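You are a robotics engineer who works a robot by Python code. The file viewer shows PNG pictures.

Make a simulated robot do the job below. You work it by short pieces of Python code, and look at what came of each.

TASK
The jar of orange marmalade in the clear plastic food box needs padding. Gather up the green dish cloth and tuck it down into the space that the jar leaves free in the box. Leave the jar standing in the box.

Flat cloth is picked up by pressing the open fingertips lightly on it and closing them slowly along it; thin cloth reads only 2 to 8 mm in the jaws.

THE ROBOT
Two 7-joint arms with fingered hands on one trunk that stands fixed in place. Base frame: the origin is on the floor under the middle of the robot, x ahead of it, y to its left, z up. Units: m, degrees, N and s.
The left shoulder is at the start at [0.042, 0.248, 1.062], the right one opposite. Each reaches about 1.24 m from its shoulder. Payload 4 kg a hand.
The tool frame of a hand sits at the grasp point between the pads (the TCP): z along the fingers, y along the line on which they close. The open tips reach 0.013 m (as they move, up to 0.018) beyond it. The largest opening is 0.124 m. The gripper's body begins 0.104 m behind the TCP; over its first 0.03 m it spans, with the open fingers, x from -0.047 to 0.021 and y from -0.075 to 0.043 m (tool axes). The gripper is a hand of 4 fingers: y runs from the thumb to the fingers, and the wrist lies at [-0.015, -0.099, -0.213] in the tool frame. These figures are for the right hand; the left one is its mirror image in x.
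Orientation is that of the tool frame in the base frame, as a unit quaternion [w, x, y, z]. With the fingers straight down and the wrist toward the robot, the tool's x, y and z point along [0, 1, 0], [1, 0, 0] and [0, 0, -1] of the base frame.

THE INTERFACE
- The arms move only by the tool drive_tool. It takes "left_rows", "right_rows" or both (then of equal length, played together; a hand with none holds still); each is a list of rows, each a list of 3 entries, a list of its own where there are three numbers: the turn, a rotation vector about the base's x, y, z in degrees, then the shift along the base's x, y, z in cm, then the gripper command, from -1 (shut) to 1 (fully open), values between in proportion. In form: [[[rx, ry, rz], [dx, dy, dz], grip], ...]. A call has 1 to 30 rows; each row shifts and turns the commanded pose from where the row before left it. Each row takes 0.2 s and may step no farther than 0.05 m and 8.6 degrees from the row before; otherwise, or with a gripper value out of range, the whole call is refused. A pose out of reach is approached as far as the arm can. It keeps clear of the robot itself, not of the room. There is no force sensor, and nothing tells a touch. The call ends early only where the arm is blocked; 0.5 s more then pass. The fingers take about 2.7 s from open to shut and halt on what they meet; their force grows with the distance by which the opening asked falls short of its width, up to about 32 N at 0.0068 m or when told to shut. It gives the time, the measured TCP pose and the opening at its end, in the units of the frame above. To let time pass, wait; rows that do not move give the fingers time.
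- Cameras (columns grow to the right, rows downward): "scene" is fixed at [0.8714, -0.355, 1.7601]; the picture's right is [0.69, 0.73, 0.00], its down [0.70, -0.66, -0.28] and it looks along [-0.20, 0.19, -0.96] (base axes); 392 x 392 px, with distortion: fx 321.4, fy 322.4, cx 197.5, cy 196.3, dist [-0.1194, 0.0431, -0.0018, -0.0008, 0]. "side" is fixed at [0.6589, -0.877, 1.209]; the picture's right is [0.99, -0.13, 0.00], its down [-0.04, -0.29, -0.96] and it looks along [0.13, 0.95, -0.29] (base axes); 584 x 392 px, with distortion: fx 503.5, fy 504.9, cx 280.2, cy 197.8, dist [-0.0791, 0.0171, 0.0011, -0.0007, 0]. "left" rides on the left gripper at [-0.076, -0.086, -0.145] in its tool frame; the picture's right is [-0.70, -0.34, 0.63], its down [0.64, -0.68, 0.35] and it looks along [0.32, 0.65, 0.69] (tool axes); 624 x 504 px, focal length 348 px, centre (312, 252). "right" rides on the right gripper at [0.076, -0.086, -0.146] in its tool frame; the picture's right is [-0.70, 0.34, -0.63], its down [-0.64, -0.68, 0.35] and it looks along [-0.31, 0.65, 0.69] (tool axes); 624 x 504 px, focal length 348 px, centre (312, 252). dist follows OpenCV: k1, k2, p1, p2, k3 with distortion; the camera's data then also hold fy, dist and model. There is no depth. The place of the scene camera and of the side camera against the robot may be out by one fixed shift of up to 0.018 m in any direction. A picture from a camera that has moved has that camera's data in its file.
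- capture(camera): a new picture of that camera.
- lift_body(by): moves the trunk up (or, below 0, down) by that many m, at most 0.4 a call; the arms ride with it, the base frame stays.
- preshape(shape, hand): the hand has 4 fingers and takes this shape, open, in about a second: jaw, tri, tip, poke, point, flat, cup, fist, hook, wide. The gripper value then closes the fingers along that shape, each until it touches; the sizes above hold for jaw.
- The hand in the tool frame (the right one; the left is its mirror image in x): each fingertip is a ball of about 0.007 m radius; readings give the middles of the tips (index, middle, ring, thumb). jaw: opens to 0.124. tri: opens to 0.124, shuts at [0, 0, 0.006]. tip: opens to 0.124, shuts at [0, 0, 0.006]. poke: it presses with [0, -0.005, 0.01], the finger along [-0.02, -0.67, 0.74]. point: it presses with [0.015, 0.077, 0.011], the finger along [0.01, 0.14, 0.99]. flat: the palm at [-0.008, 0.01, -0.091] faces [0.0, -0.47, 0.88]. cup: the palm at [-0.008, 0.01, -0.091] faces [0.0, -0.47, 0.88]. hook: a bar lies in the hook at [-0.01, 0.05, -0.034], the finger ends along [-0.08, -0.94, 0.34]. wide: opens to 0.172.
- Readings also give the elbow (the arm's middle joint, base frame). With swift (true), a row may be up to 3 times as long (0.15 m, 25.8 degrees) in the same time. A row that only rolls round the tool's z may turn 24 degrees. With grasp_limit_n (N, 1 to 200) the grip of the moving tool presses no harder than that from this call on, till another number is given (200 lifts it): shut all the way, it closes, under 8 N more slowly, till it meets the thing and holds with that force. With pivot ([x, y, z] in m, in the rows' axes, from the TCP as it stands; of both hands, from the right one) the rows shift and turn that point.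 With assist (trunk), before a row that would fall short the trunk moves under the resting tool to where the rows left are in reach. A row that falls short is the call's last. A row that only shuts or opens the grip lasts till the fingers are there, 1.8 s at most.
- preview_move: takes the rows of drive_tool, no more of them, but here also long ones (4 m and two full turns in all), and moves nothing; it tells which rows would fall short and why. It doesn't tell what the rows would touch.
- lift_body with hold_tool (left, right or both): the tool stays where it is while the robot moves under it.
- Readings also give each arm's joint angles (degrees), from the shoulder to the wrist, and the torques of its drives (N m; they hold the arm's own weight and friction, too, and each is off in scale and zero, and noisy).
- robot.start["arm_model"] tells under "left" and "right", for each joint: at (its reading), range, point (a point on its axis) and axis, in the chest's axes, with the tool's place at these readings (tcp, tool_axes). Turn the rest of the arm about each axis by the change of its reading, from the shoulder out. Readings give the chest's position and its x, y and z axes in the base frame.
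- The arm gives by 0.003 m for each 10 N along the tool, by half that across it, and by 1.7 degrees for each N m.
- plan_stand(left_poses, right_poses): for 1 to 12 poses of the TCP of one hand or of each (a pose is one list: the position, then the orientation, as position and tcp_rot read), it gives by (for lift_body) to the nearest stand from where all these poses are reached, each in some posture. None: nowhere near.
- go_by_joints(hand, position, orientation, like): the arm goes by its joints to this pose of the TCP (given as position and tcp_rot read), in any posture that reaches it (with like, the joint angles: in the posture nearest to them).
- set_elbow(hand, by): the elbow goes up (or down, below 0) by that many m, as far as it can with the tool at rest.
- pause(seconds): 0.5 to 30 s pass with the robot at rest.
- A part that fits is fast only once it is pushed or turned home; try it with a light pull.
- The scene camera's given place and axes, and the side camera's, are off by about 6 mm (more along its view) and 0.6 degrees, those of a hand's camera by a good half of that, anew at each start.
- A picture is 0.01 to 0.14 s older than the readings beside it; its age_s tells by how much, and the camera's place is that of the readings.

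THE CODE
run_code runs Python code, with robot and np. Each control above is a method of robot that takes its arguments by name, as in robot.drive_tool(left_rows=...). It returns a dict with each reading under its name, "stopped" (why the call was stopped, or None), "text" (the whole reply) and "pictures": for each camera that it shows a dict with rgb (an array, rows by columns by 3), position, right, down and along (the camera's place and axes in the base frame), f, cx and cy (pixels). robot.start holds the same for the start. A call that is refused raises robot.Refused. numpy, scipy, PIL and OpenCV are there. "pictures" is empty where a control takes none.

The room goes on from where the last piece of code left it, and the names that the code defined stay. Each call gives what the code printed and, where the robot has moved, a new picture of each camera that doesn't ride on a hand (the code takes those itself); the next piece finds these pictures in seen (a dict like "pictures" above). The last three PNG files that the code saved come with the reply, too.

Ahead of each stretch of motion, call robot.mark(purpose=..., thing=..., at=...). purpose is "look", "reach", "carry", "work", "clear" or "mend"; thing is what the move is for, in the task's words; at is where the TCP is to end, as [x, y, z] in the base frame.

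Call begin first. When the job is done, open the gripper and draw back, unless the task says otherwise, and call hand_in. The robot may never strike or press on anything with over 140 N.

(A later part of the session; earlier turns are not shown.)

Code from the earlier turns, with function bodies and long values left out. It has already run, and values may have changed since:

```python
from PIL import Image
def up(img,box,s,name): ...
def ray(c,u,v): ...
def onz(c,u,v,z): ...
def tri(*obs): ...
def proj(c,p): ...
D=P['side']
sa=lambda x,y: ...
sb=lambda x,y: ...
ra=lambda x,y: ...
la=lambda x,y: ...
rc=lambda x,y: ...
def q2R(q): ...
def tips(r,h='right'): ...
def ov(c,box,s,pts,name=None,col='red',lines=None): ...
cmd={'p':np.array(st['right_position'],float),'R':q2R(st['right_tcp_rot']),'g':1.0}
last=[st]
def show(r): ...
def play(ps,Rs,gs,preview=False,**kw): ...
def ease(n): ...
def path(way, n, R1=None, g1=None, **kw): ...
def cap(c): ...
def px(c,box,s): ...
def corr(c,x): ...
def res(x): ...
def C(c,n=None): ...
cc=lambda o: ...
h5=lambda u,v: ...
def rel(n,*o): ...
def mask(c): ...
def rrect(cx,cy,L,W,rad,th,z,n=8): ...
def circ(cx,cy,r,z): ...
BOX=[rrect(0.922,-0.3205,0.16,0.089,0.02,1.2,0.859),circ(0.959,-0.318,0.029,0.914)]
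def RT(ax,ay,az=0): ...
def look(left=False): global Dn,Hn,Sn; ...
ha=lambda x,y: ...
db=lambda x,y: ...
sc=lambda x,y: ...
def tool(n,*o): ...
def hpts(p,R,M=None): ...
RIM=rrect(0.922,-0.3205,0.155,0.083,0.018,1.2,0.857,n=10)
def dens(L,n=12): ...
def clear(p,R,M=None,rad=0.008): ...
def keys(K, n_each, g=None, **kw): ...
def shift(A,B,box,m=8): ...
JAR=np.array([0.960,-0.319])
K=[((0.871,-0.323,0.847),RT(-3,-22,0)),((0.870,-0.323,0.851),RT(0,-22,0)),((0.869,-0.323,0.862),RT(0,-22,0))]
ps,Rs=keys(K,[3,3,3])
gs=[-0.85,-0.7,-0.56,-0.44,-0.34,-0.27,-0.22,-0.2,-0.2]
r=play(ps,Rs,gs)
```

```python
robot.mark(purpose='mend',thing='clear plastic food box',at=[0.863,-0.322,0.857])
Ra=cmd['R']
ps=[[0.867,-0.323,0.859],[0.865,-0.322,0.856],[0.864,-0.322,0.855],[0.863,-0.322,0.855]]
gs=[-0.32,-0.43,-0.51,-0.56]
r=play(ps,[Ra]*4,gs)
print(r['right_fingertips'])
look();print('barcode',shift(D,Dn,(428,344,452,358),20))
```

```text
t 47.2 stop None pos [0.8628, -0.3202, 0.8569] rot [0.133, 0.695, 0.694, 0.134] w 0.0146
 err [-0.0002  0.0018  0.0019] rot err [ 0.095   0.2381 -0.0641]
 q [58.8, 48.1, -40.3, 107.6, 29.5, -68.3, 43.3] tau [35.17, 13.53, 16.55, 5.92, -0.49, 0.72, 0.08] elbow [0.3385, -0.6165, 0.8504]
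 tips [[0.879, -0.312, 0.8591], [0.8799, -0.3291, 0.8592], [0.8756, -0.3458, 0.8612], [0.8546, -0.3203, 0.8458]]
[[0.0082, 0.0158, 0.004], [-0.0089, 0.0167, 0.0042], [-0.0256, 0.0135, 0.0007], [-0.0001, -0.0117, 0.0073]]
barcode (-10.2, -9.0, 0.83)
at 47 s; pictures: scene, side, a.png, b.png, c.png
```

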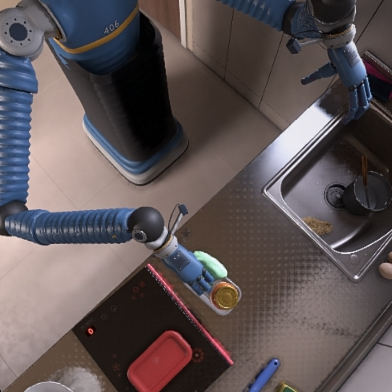

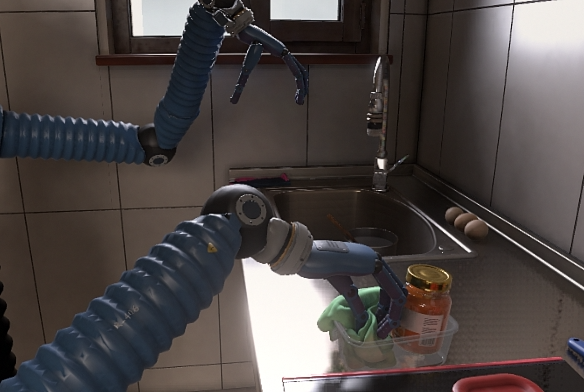

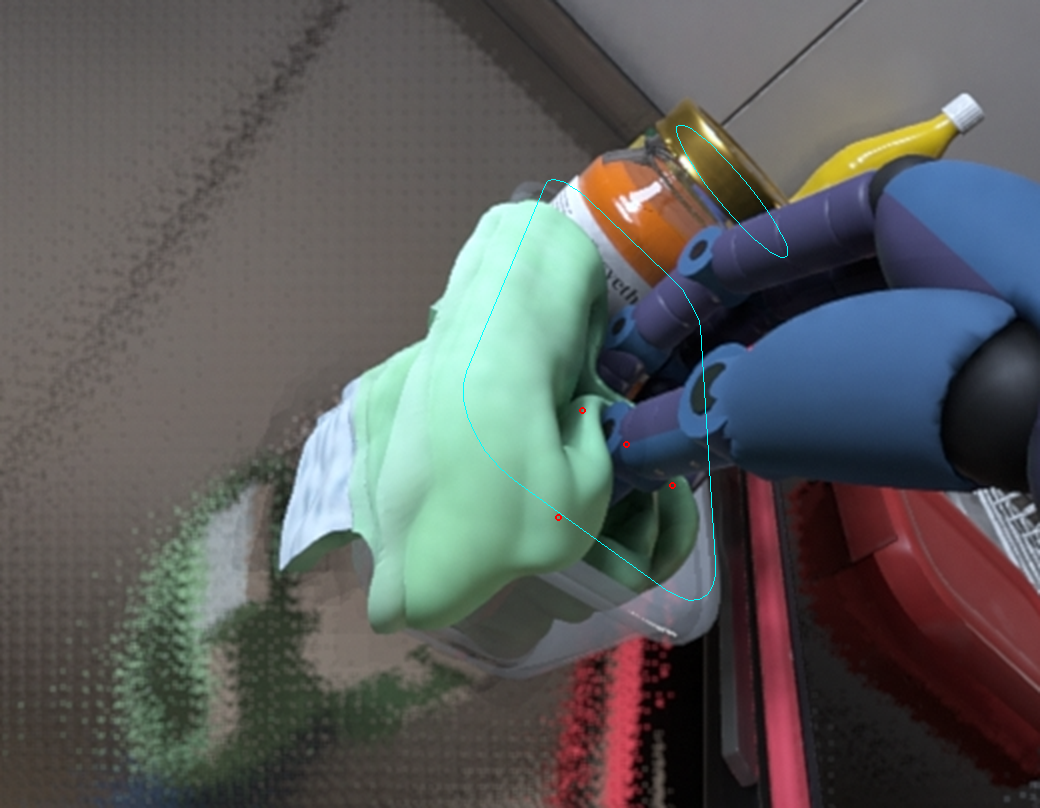

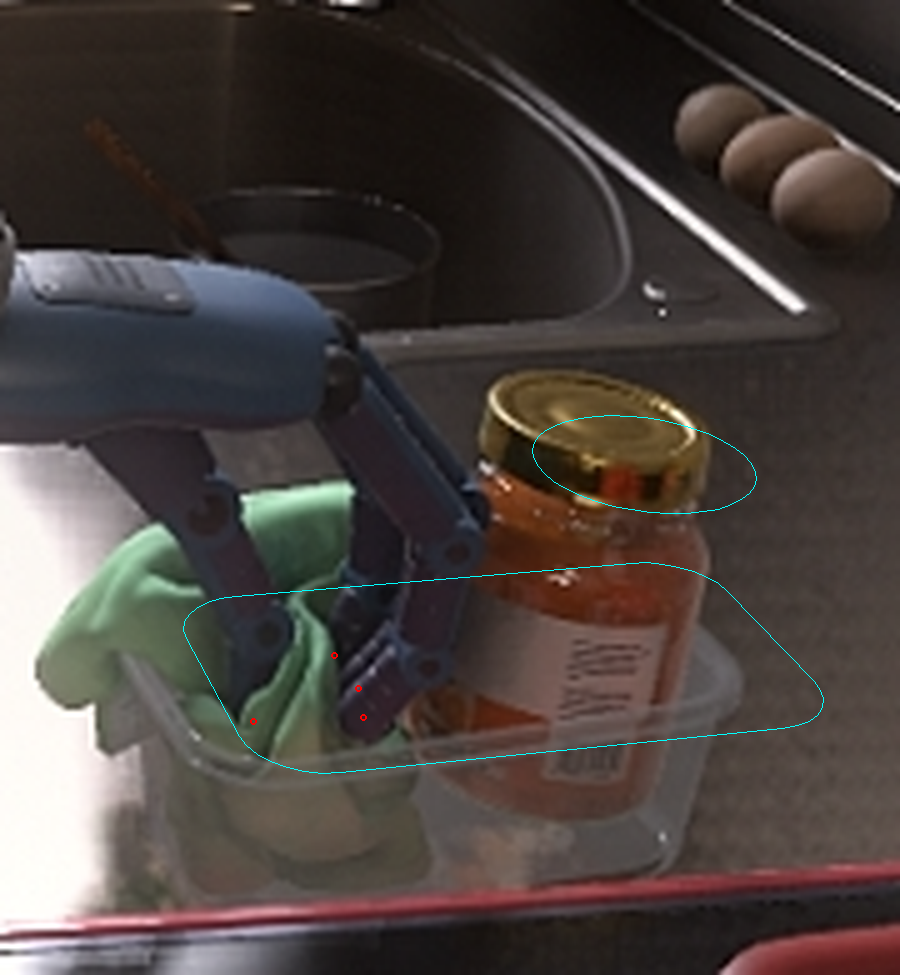

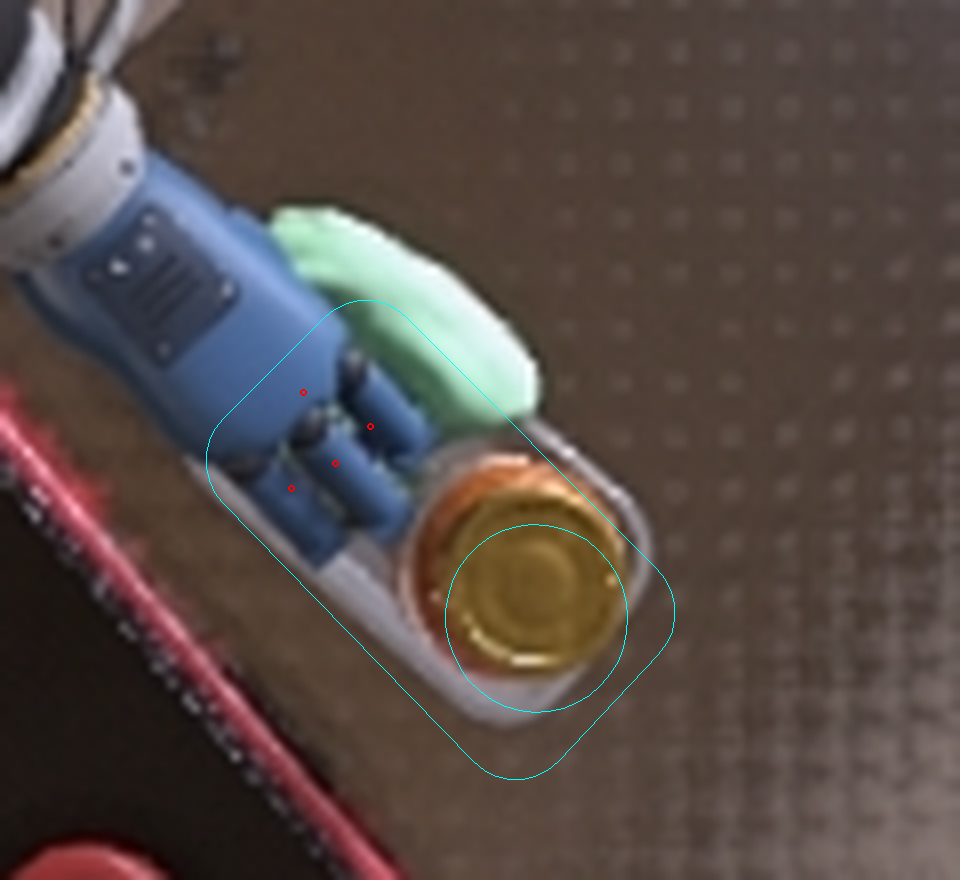

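```python
print('lid',tri(sc(535,580),db(595,420)))
BX=[0.9045,-0.3175,6.0]
def setbox(cx,cy,th,jar):
    global BOX,RIM,JAR,BX
    BX=[cx,cy,th];JAR=np.array(jar[:2])
    BOX=[rrect(cx,cy,0.16,0.089,0.02,th,0.859),circ(jar[0],jar[1],0.029,jar[2])]
    RIM=rrect(cx,cy,0.155,0.083,0.018,th,0.857,n=10)
lid=tri(sc(535,580),db(595,420))[0]
setbox(0.9055,-0.3175,6.5,lid)
ov(Dn,(310,230,490,385),5,None,'b.png',lines=BOX)
ov(Sn,(160,225,280,335),8,None,'c.png',lines=BOX)
ov(Hn,(0,100,520,504),2,None,'a.png',lines=BOX)
for az,ay in [(-50,-15),(-65,-12),(-75,-8),(-90,-5)]:
    K=[((0.868,-0.318,0.855),RT(0,ay,az))]
    ps,Rs=keys(K,[12]);print(az,ay,[tuple(map(float,clear(p,R))) for p,R in zip(ps,Rs)][::2])
    play(ps,Rs,[-1]*12,preview=True)
```

```text
lid (array([ 0.9486, -0.3103,  0.9235]), [0.0009, 0.0009])
-50 -15 [(0.0144, 0.0043), (0.0125, 0.0046), (0.0114, 0.0053), (0.0114, 0.0061), (0.0123, 0.0067), (0.014, 0.0077)]
every row is in reach
right fingertips at the last pose, as now bent (base frame): [[0.883, -0.324, 0.856], [0.871, -0.336, 0.856], [0.854, -0.342, 0.86], [0.861, -0.31, 0.847]]
-65 -12 [(0.0142, 0.0042), (0.0123, 0.0045), (0.0121, 0.0052), (0.0137, 0.0057), (0.0166, 0.007), (0.0206, 0.0071)]
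every row is in reach
right fingertips at the last pose, as now bent (base frame): [[0.881, -0.328, 0.855], [0.866, -0.336, 0.855], [0.848, -0.338, 0.859], [0.862, -0.308, 0.848]]
-75 -8 [(0.014, 0.0041), (0.0122, 0.0044), (0.0129, 0.0047), (0.0158, 0.0051), (0.0205, 0.0061), (0.0258, 0.0053)]
every row is in reach
right fingertips at the last pose, as now bent (base frame): [[0.879, -0.33, 0.854], [0.862, -0.336, 0.854], [0.845, -0.335, 0.858], [0.864, -0.307, 0.848]]
-90 -5 [(0.0139, 0.0041), (0.0128, 0.0042), (0.0152, 0.0042), (0.0205, 0.0054), (0.0267, 0.0046), (0.03, 0.0029)]
every row is in reach
right fingertips at the last pose, as now bent (base frame): [[0.875, -0.333, 0.853], [0.858, -0.334, 0.853], [0.841, -0.328, 0.858], [0.867, -0.306, 0.849]]
at 48 s; pictures: scene, side, b.png, c.png, a.png
```

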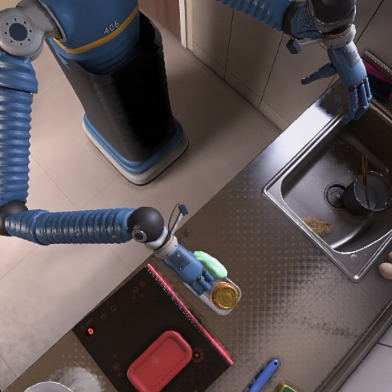

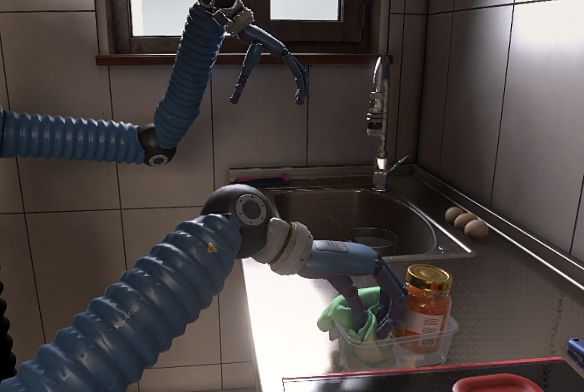

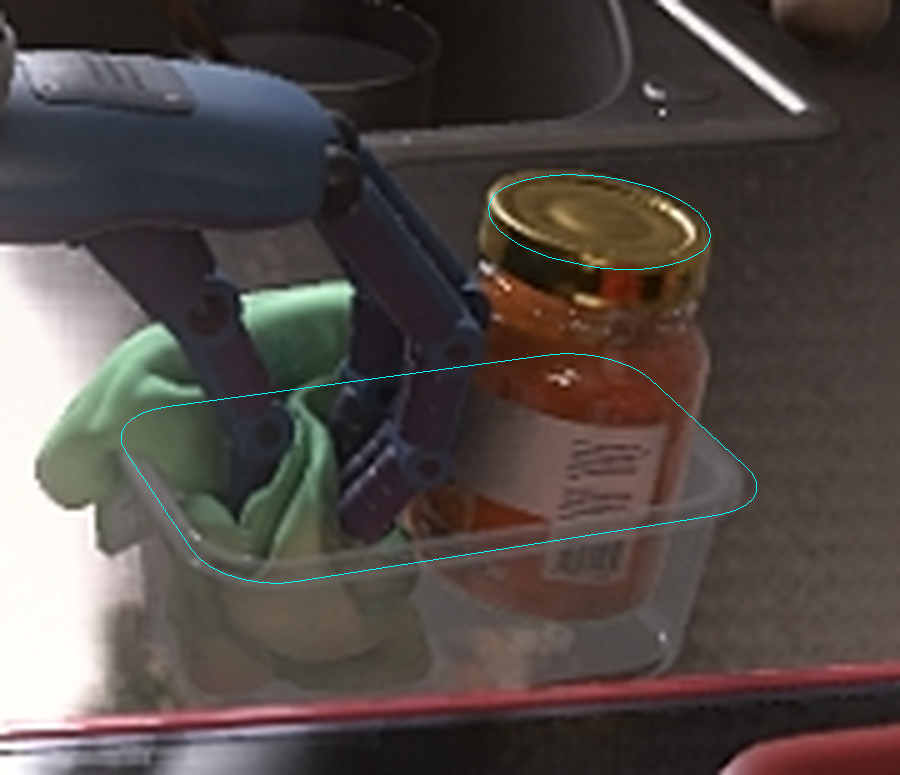

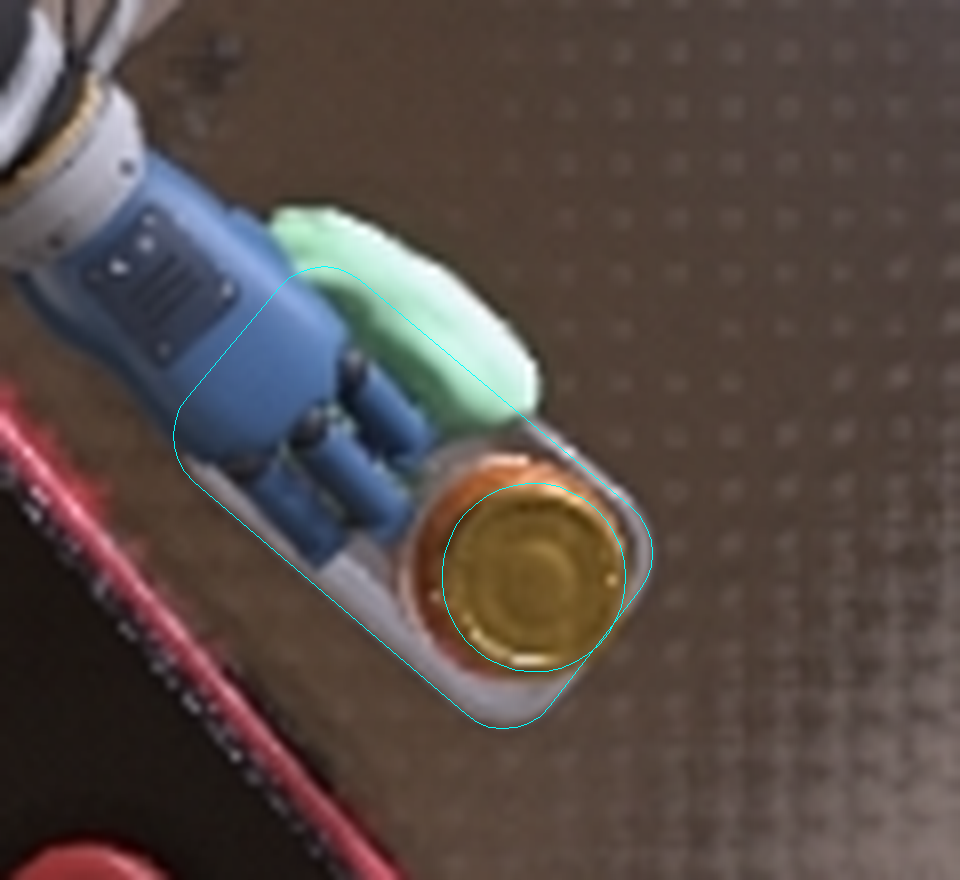

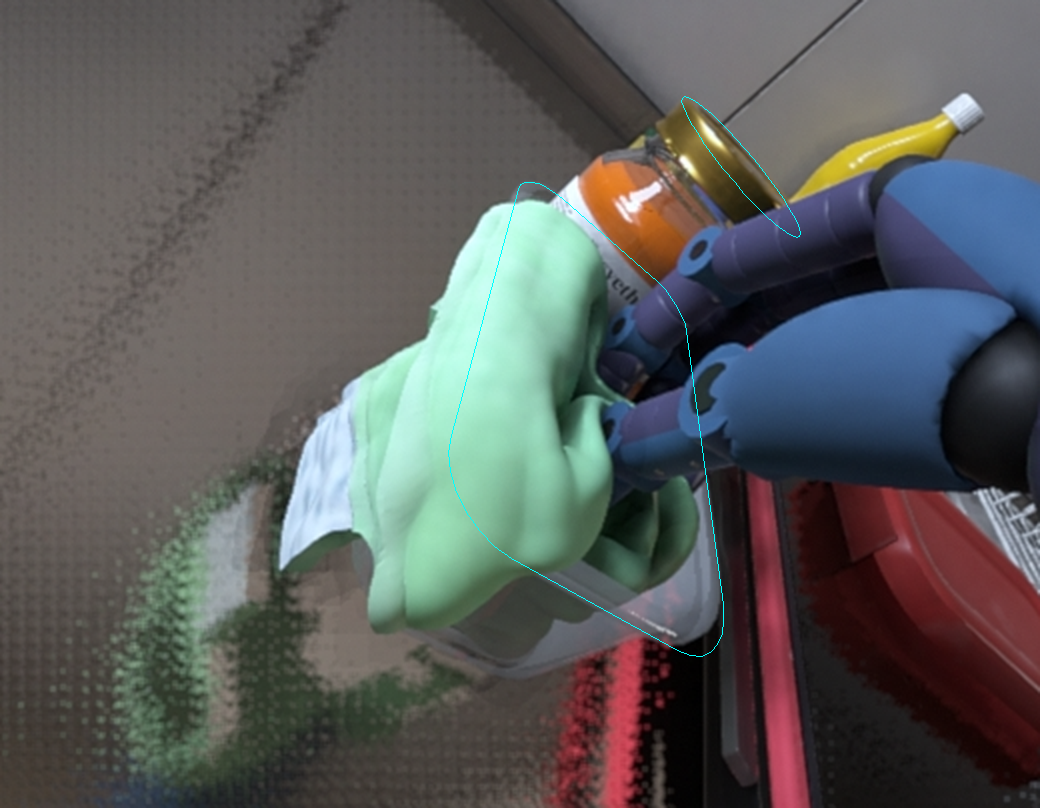

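```python
setbox(0.906,-0.3175,5.3,[0.946,-0.312,0.9235])
K=[((0.864,-0.320,0.855),RT(0,-19,-15)),((0.872,-0.316,0.853),RT(0,-13,-55)),((0.879,-0.313,0.850),RT(0,-8,-86))]
ps,Rs=keys(K,[3,6,5])
print([tuple(map(float,clear(p,R))) for p,R in zip(ps,Rs)])
r=play(ps,Rs,[-1]*len(ps),preview=True)
if 'every row' in r['text']:
    robot.mark(purpose='work',thing='green dish cloth',at=[0.879,-0.313,0.850])
    r=play(ps,Rs,[-1]*len(ps))
    look()
```

```text
[(0.0114, 0.0039), (0.01, 0.0044), (0.0089, 0.0049), (0.0074, 0.0052), (0.0066, 0.0056), (0.0065, 0.006), (0.0071, 0.0067), (0.0082, 0.0073), (0.0098, 0.0074), (0.0118, 0.0069), (0.0139, 0.007), (0.0152, 0.007), (0.0156, 0.007), (0.0156, 0.0071)]
every row is in reach
right fingertips at the last pose, as now bent (base frame): [[0.887, -0.327, 0.849], [0.87, -0.329, 0.849], [0.853, -0.324, 0.854], [0.877, -0.301, 0.844]]
t 51.2 stop None pos [0.8785, -0.3111, 0.8513] rot [0.069, 0.997, 0.034, 0.001] w 0.0073
 err [-0.0005  0.0019  0.0013] rot err [ 0.0764  0.1602 -0.1045]
 q [101.8, 33.9, -95.3, 80.9, 57.6, -116.0, 125.4] tau [46.05, -1.68, 18.02, -1.11, -0.74, -0.36, 0.01] elbow [0.4936, -0.5073, 1.0825]
 tips [[0.8872, -0.3222, 0.8489], [0.8709, -0.3271, 0.8481], [0.8528, -0.3224, 0.8516], [0.8725, -0.3049, 0.8443]]
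at 51 s; pictures: scene, side, a.png, b.png, c.png
```

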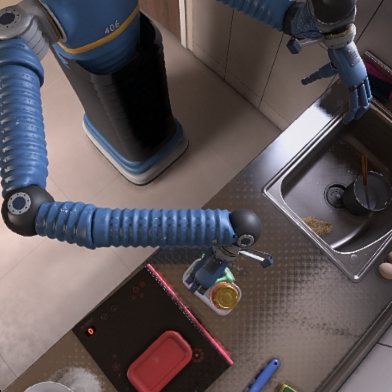

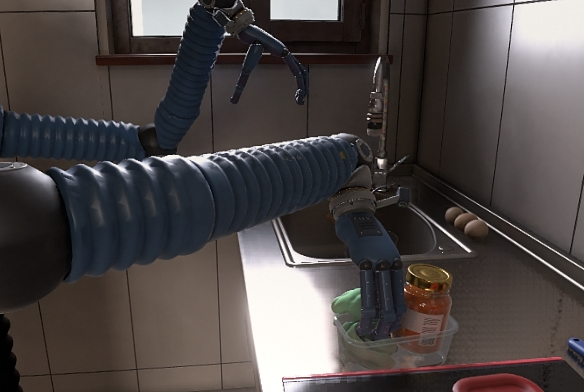

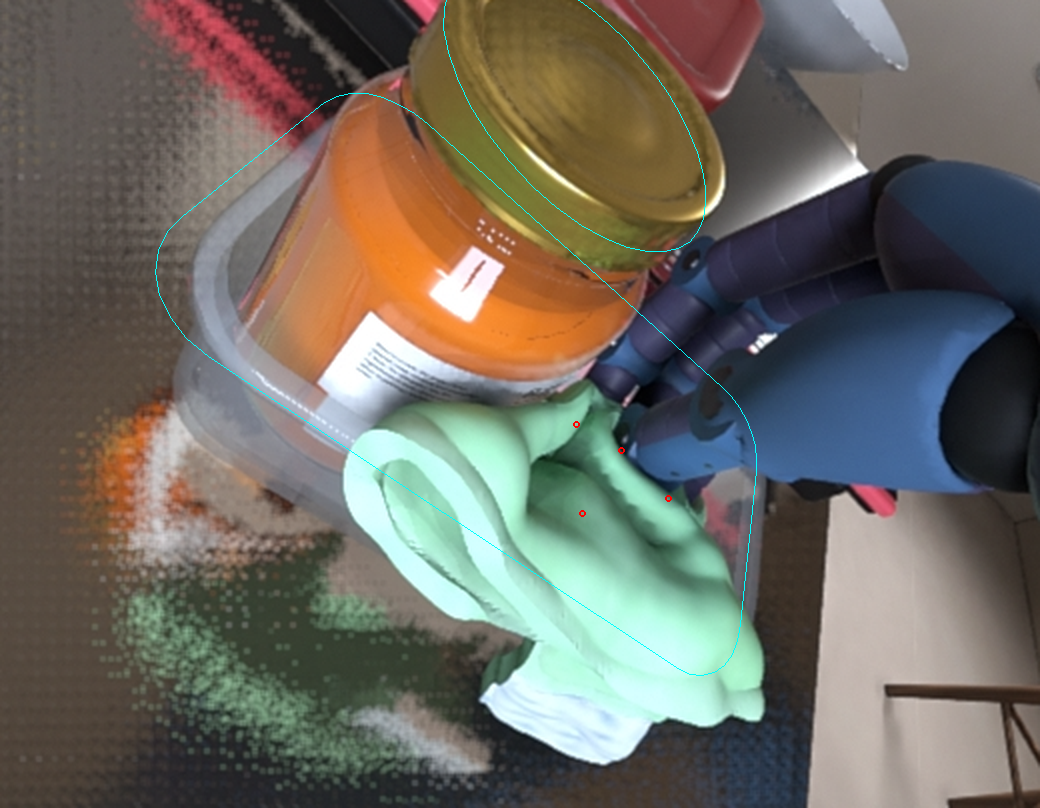

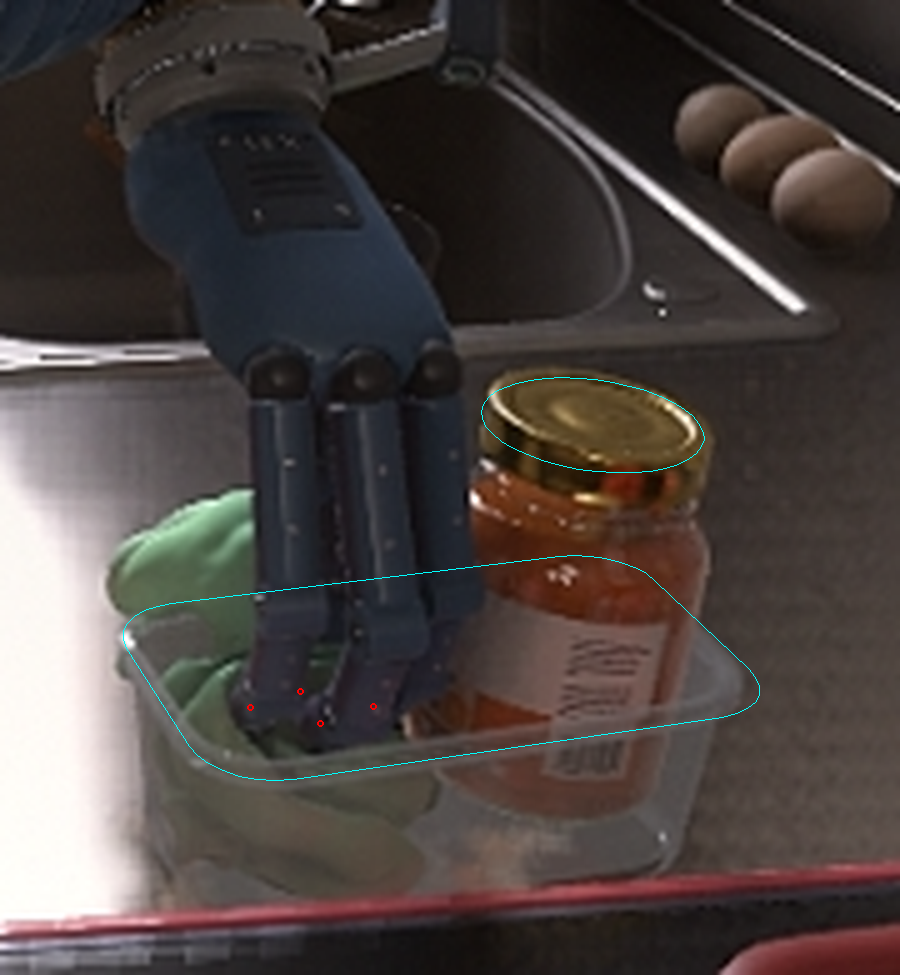

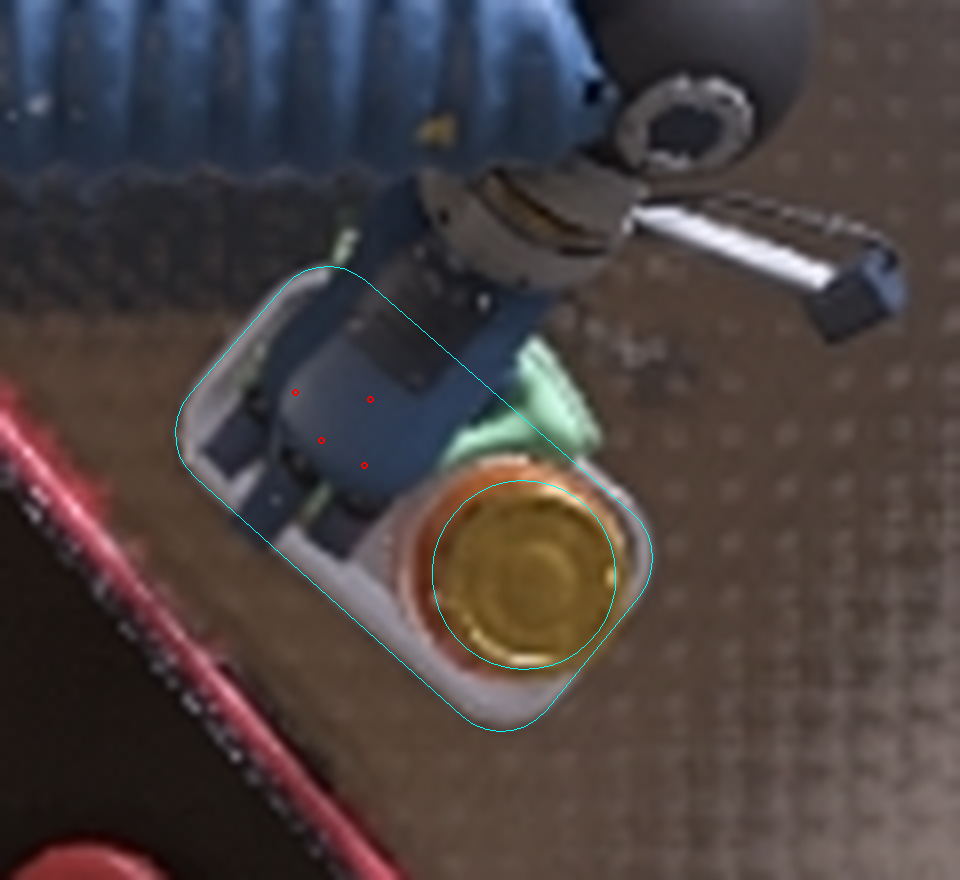

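```python
Rb=RT(0,-6,-82)
K=[((0.877,-0.328,0.863),Rb),((0.876,-0.336,0.870),Rb),((0.876,-0.334,0.873),Rb),((0.874,-0.330,0.895),Rb),((0.872,-0.322,0.935),Rb)]
ps,Rs=keys(K,[2,2,5,3,3])
gs=[-1,-1,-1,-0.9,-0.75,-0.6,-0.45,-0.3,-0.15,-0.05,0,0,0,0,0]
print([tuple(map(float,clear(p,R))) for p,R in zip(ps,Rs)])
r=play(ps,Rs,gs,preview=True)
if 'every row' in r['text']:
    robot.mark(purpose='clear',thing='green dish cloth',at=[0.872,-0.322,0.935])
    r=play(ps,Rs,gs)
    look()
```

```text
[(0.0181, 0.0033), (0.0213, 0.0033), (0.0235, 0.0038), (0.0259, 0.0043), (0.0257, 0.005), (0.0255, 0.0057), (0.0253, 0.0064), (0.0251, 0.0071), (0.0249, 0.0078), (0.0248, 0.0147), (0.0248, 0.0214), (0.025, 0.0284), (0.0284, 0.0415), (0.0302, 0.0549), (0.0335, 0.0667)]
every row is in reach
right fingertips at the last pose, as now bent (base frame): [[0.88, -0.331, 0.934], [0.864, -0.337, 0.933], [0.846, -0.333, 0.937], [0.865, -0.314, 0.93]]
t 56.9 stop None pos [0.8688, -0.3207, 0.9369] rot [0.053, 0.996, 0.068, 0.003] w 0.0606
 err [-0.0032  0.0013  0.0019] rot err [-0.0961  0.058  -0.1923]
 q [120.2, 33.7, -114.6, 83.6, 74.2, -106.1, 124.4] tau [46.13, -5.01, 16.92, -4.97, -0.87, -0.37, 0.03] elbow [0.4678, -0.5091, 1.2131]
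 tips [[0.8815, -0.3571, 0.9362], [0.8651, -0.3597, 0.9356], [0.8487, -0.3616, 0.9415], [0.8639, -0.2826, 0.9272]]
at 57 s; pictures: scene, side, a.png, b.png, c.png
```

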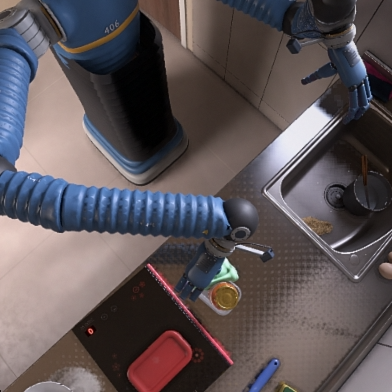

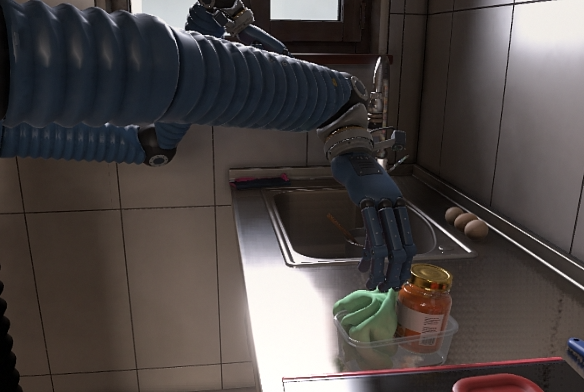

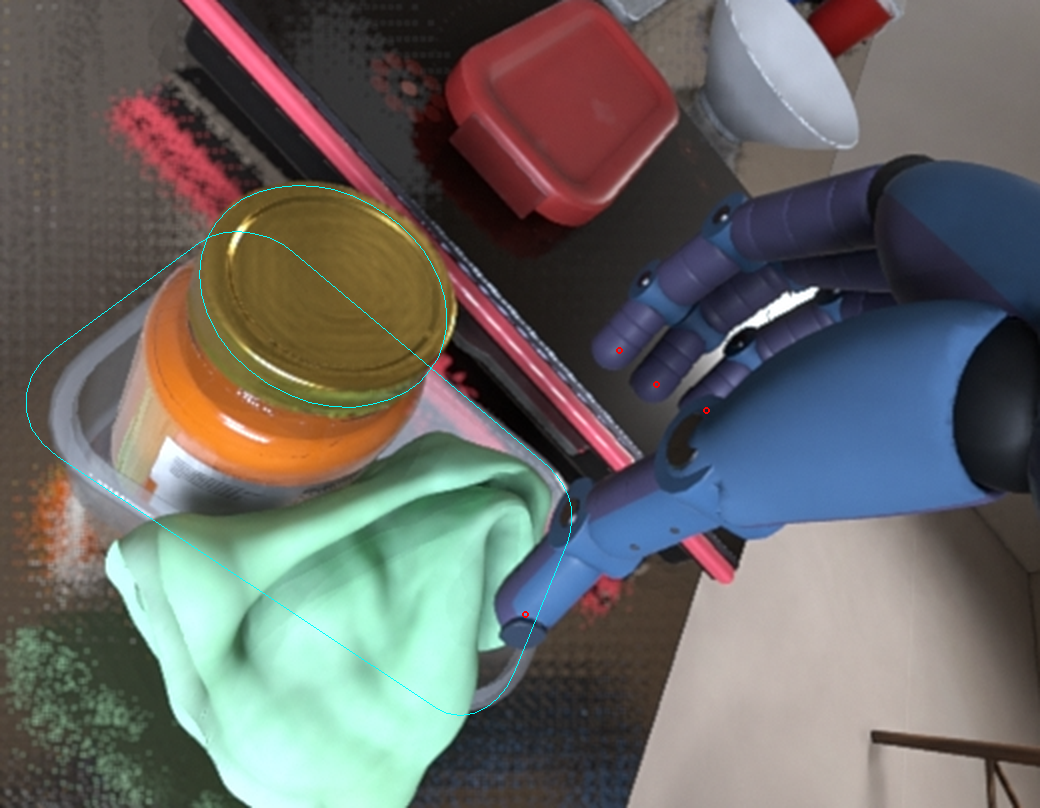

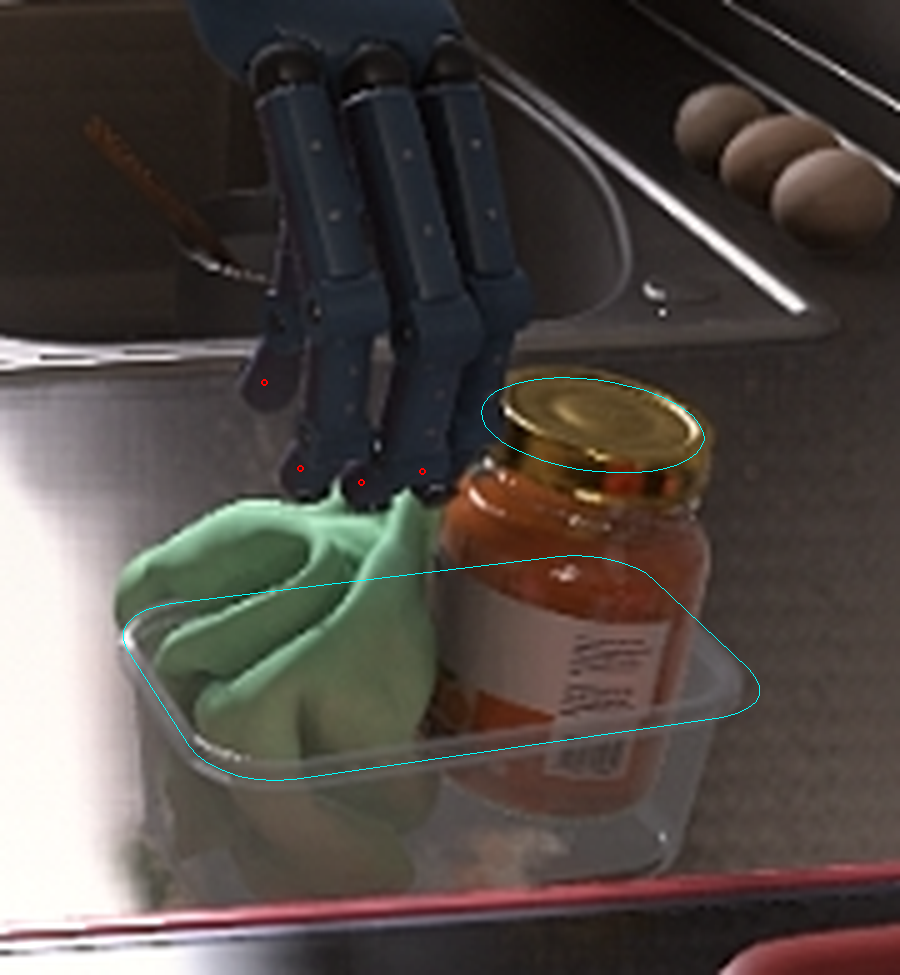

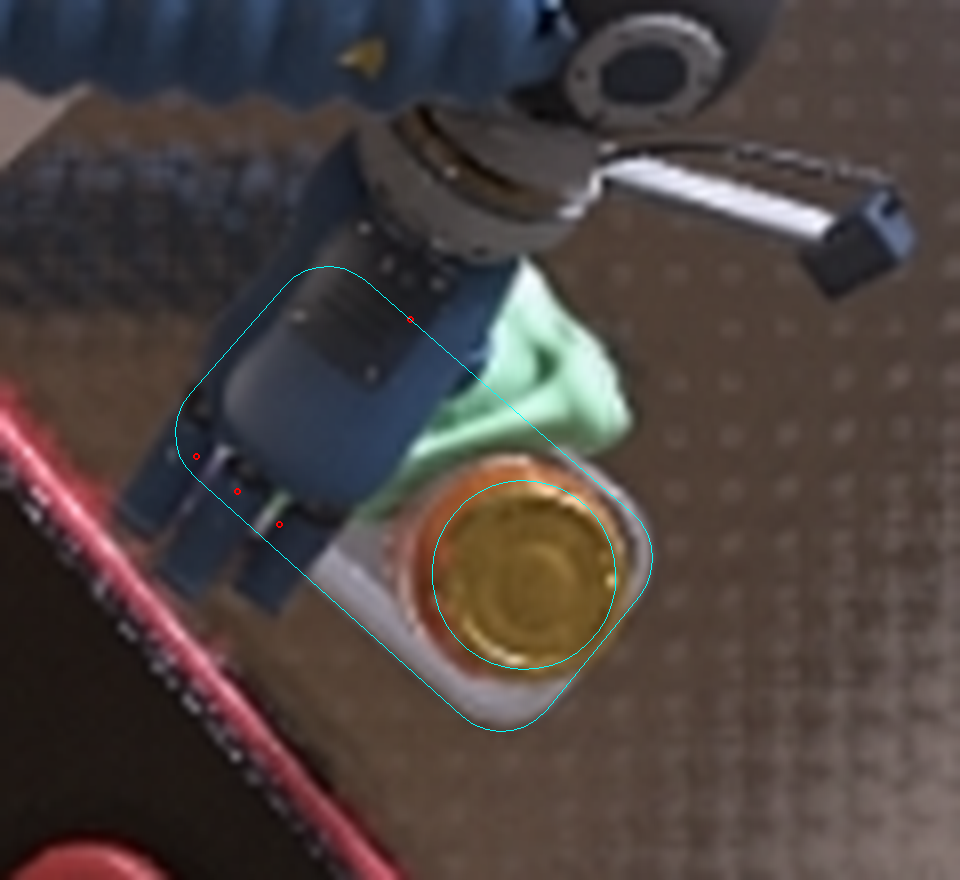

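```python
p5=np.array(last[0]['right_position'])
rel('far corner',sc(632,418),ha(108,560))
rel('edge mid',sc(530,265),ha(210,750))
rel('dimple',sc(545,362),ha(242,655))
rel('ridge by jar',sc(420,455),ha(400,450),db(405,495))
rel('ridge top',sc(365,510),ha(450,435))
Ln=C(cap('left'),'left')
ov(Hn,(20,280,320,504),4,None,'a.png',lines=BOX)
ov(Dn,(320,270,440,380),8,None,'b.png')
Image.fromarray(Ln['rgb']).save('c.png')
for z in (0.85,0.865,0.88): print(z,onz(*db(115,595),z),onz(*ha(400,805),z),onz(*ha(245,805),z))
```

```text
far corner [ 0.9362 -0.2494  0.8956] rel [ 0.0674  0.0713 -0.0413] [0.0009, 0.0009]
edge mid [ 0.8825 -0.2374  0.8601] rel [ 0.0137  0.0833 -0.0768] [0.0059, 0.0059]
dimple [ 0.9024 -0.2549  0.8836] rel [ 0.0336  0.0658 -0.0533] [0.0024, 0.0024]
ridge by jar [ 0.9002 -0.3069  0.9011] rel [ 0.0314  0.0138 -0.0358] [0.0037, 0.0058, 0.0032]
ridge top [ 0.8958 -0.3327  0.8823] rel [ 0.027  -0.012  -0.0546] [0.0019, 0.0019]
0.85 [ 0.8315 -0.2562  0.85  ] [ 0.8328 -0.2574  0.85  ] [ 0.8696 -0.2382  0.85  ]
0.865 [ 0.8248 -0.2822  0.865 ] [ 0.8397 -0.2541  0.865 ] [ 0.874  -0.2362  0.865 ]
0.88 [ 0.8181 -0.3082  0.88  ] [ 0.8466 -0.2508  0.88  ] [ 0.8784 -0.2342  0.88  ]
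at 57 s; pictures: a.png, b.png, c.png
```

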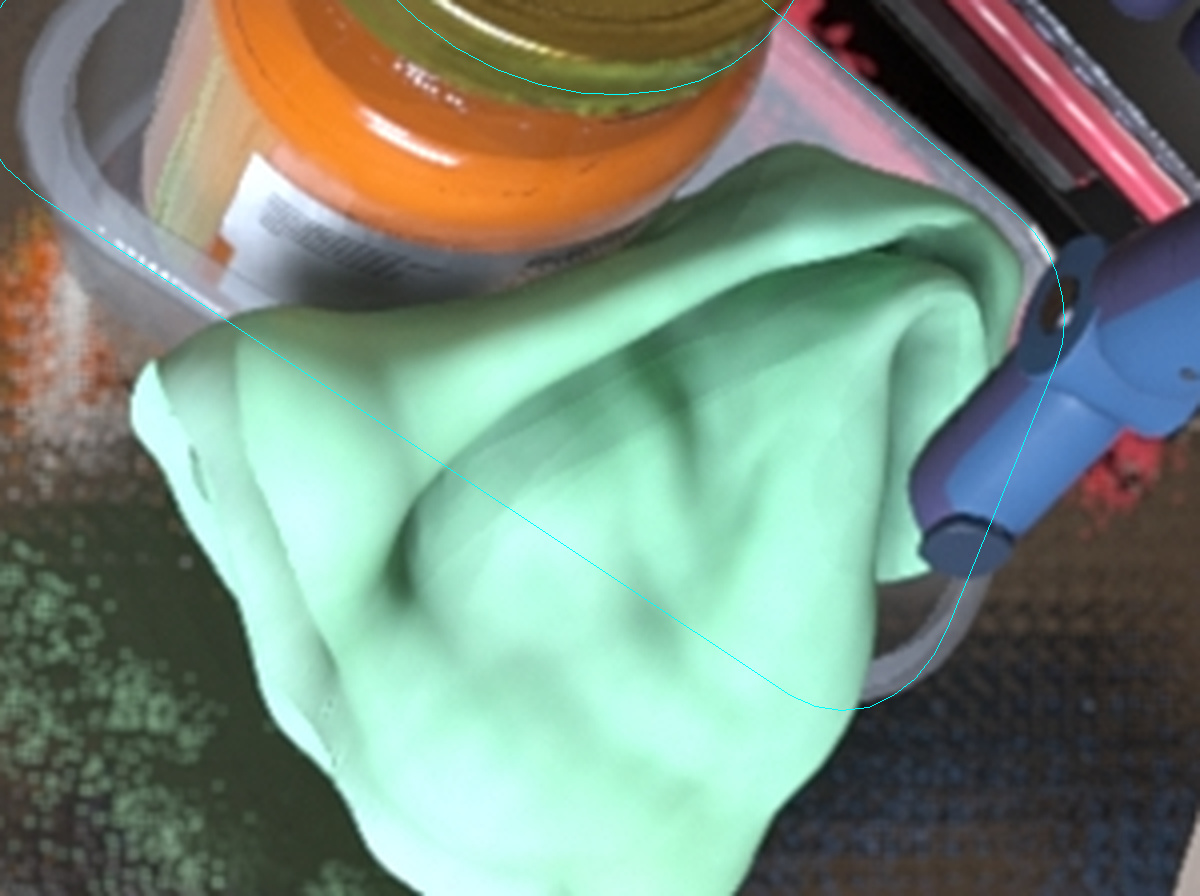

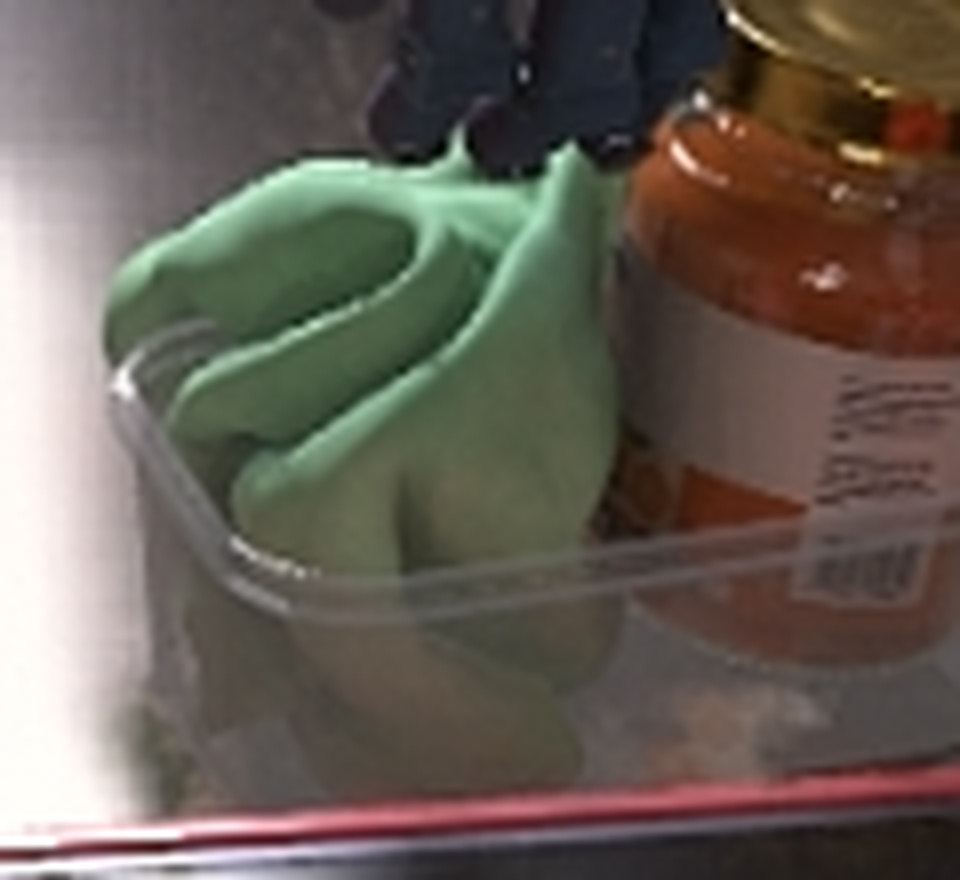

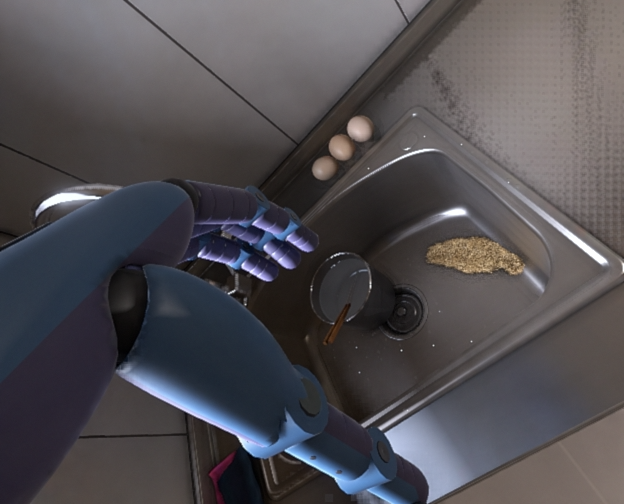

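```python
setbox(0.904,-0.318,5.0,[0.945,-0.312,0.9235])
Rc=RT(0,-4,-80)
K=[((0.882,-0.262,0.935),Rc),((0.888,-0.222,0.915),Rc),((0.888,-0.222,0.888),Rc),((0.884,-0.250,0.882),Rc),((0.880,-0.280,0.882),Rc),((0.878,-0.303,0.873),Rc),((0.877,-0.309,0.856),RT(0,-6,-82))]
ps,Rs=keys(K,[3,3,2,2,2,2,2])
gs=[-0.15,-0.3,-0.45,-0.6,-0.75,-0.9]+[-1]*10
print([tuple(map(float,clear(p,R))) for p,R in zip(ps,Rs)])
r=play(ps,Rs,gs,preview=True)
if 'every row' in r['text']:
    robot.mark(purpose='work',thing='green dish cloth',at=[0.877,-0.309,0.83])
    r=play(ps[:8],Rs[:8],gs[:8])
    look()
```

```text
[(0.0265, 0.0604), (0.0261, 0.0596), (0.0301, 0.0629), (0.0301, 0.0583), (0.0328, 0.0563), (0.0389, 0.0574), (0.034, 0.0462), (0.0291, 0.0351), (0.0198, 0.0249), (0.0128, 0.0152), (0.0093, 0.0099), (0.0078, 0.0087), (0.0085, 0.0028), (0.0119, 0.0061), (0.0134, 0.0069), (0.0148, 0.0115)]
every row is in reach
right fingertips at the last pose, as now bent (base frame): [[0.889, -0.345, 0.857], [0.872, -0.347, 0.857], [0.855, -0.349, 0.862], [0.87, -0.27, 0.848]]
t 59.8 stop None pos [0.8879, -0.2203, 0.8893] rot [0.035, 0.996, 0.085, 0.003] w 0.0003
 err [-0.0001  0.0017  0.0013] rot err [-0.0247 -0.0058 -0.2442]
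 q [115.7, 25.7, -112.9, 79.3, 76.1, -104.3, 128.2] tau [48.58, -2.62, 16.88, -4.51, -0.8, -0.44, 0.13] elbow [0.5085, -0.4434, 1.188]
 tips [[0.8945, -0.2202, 0.8858], [0.8787, -0.2287, 0.8837], [0.8638, -0.2284, 0.8893], [0.8865, -0.2211, 0.8829]]
at 60 s; pictures: scene, side, a.png, b.png, c.png
```

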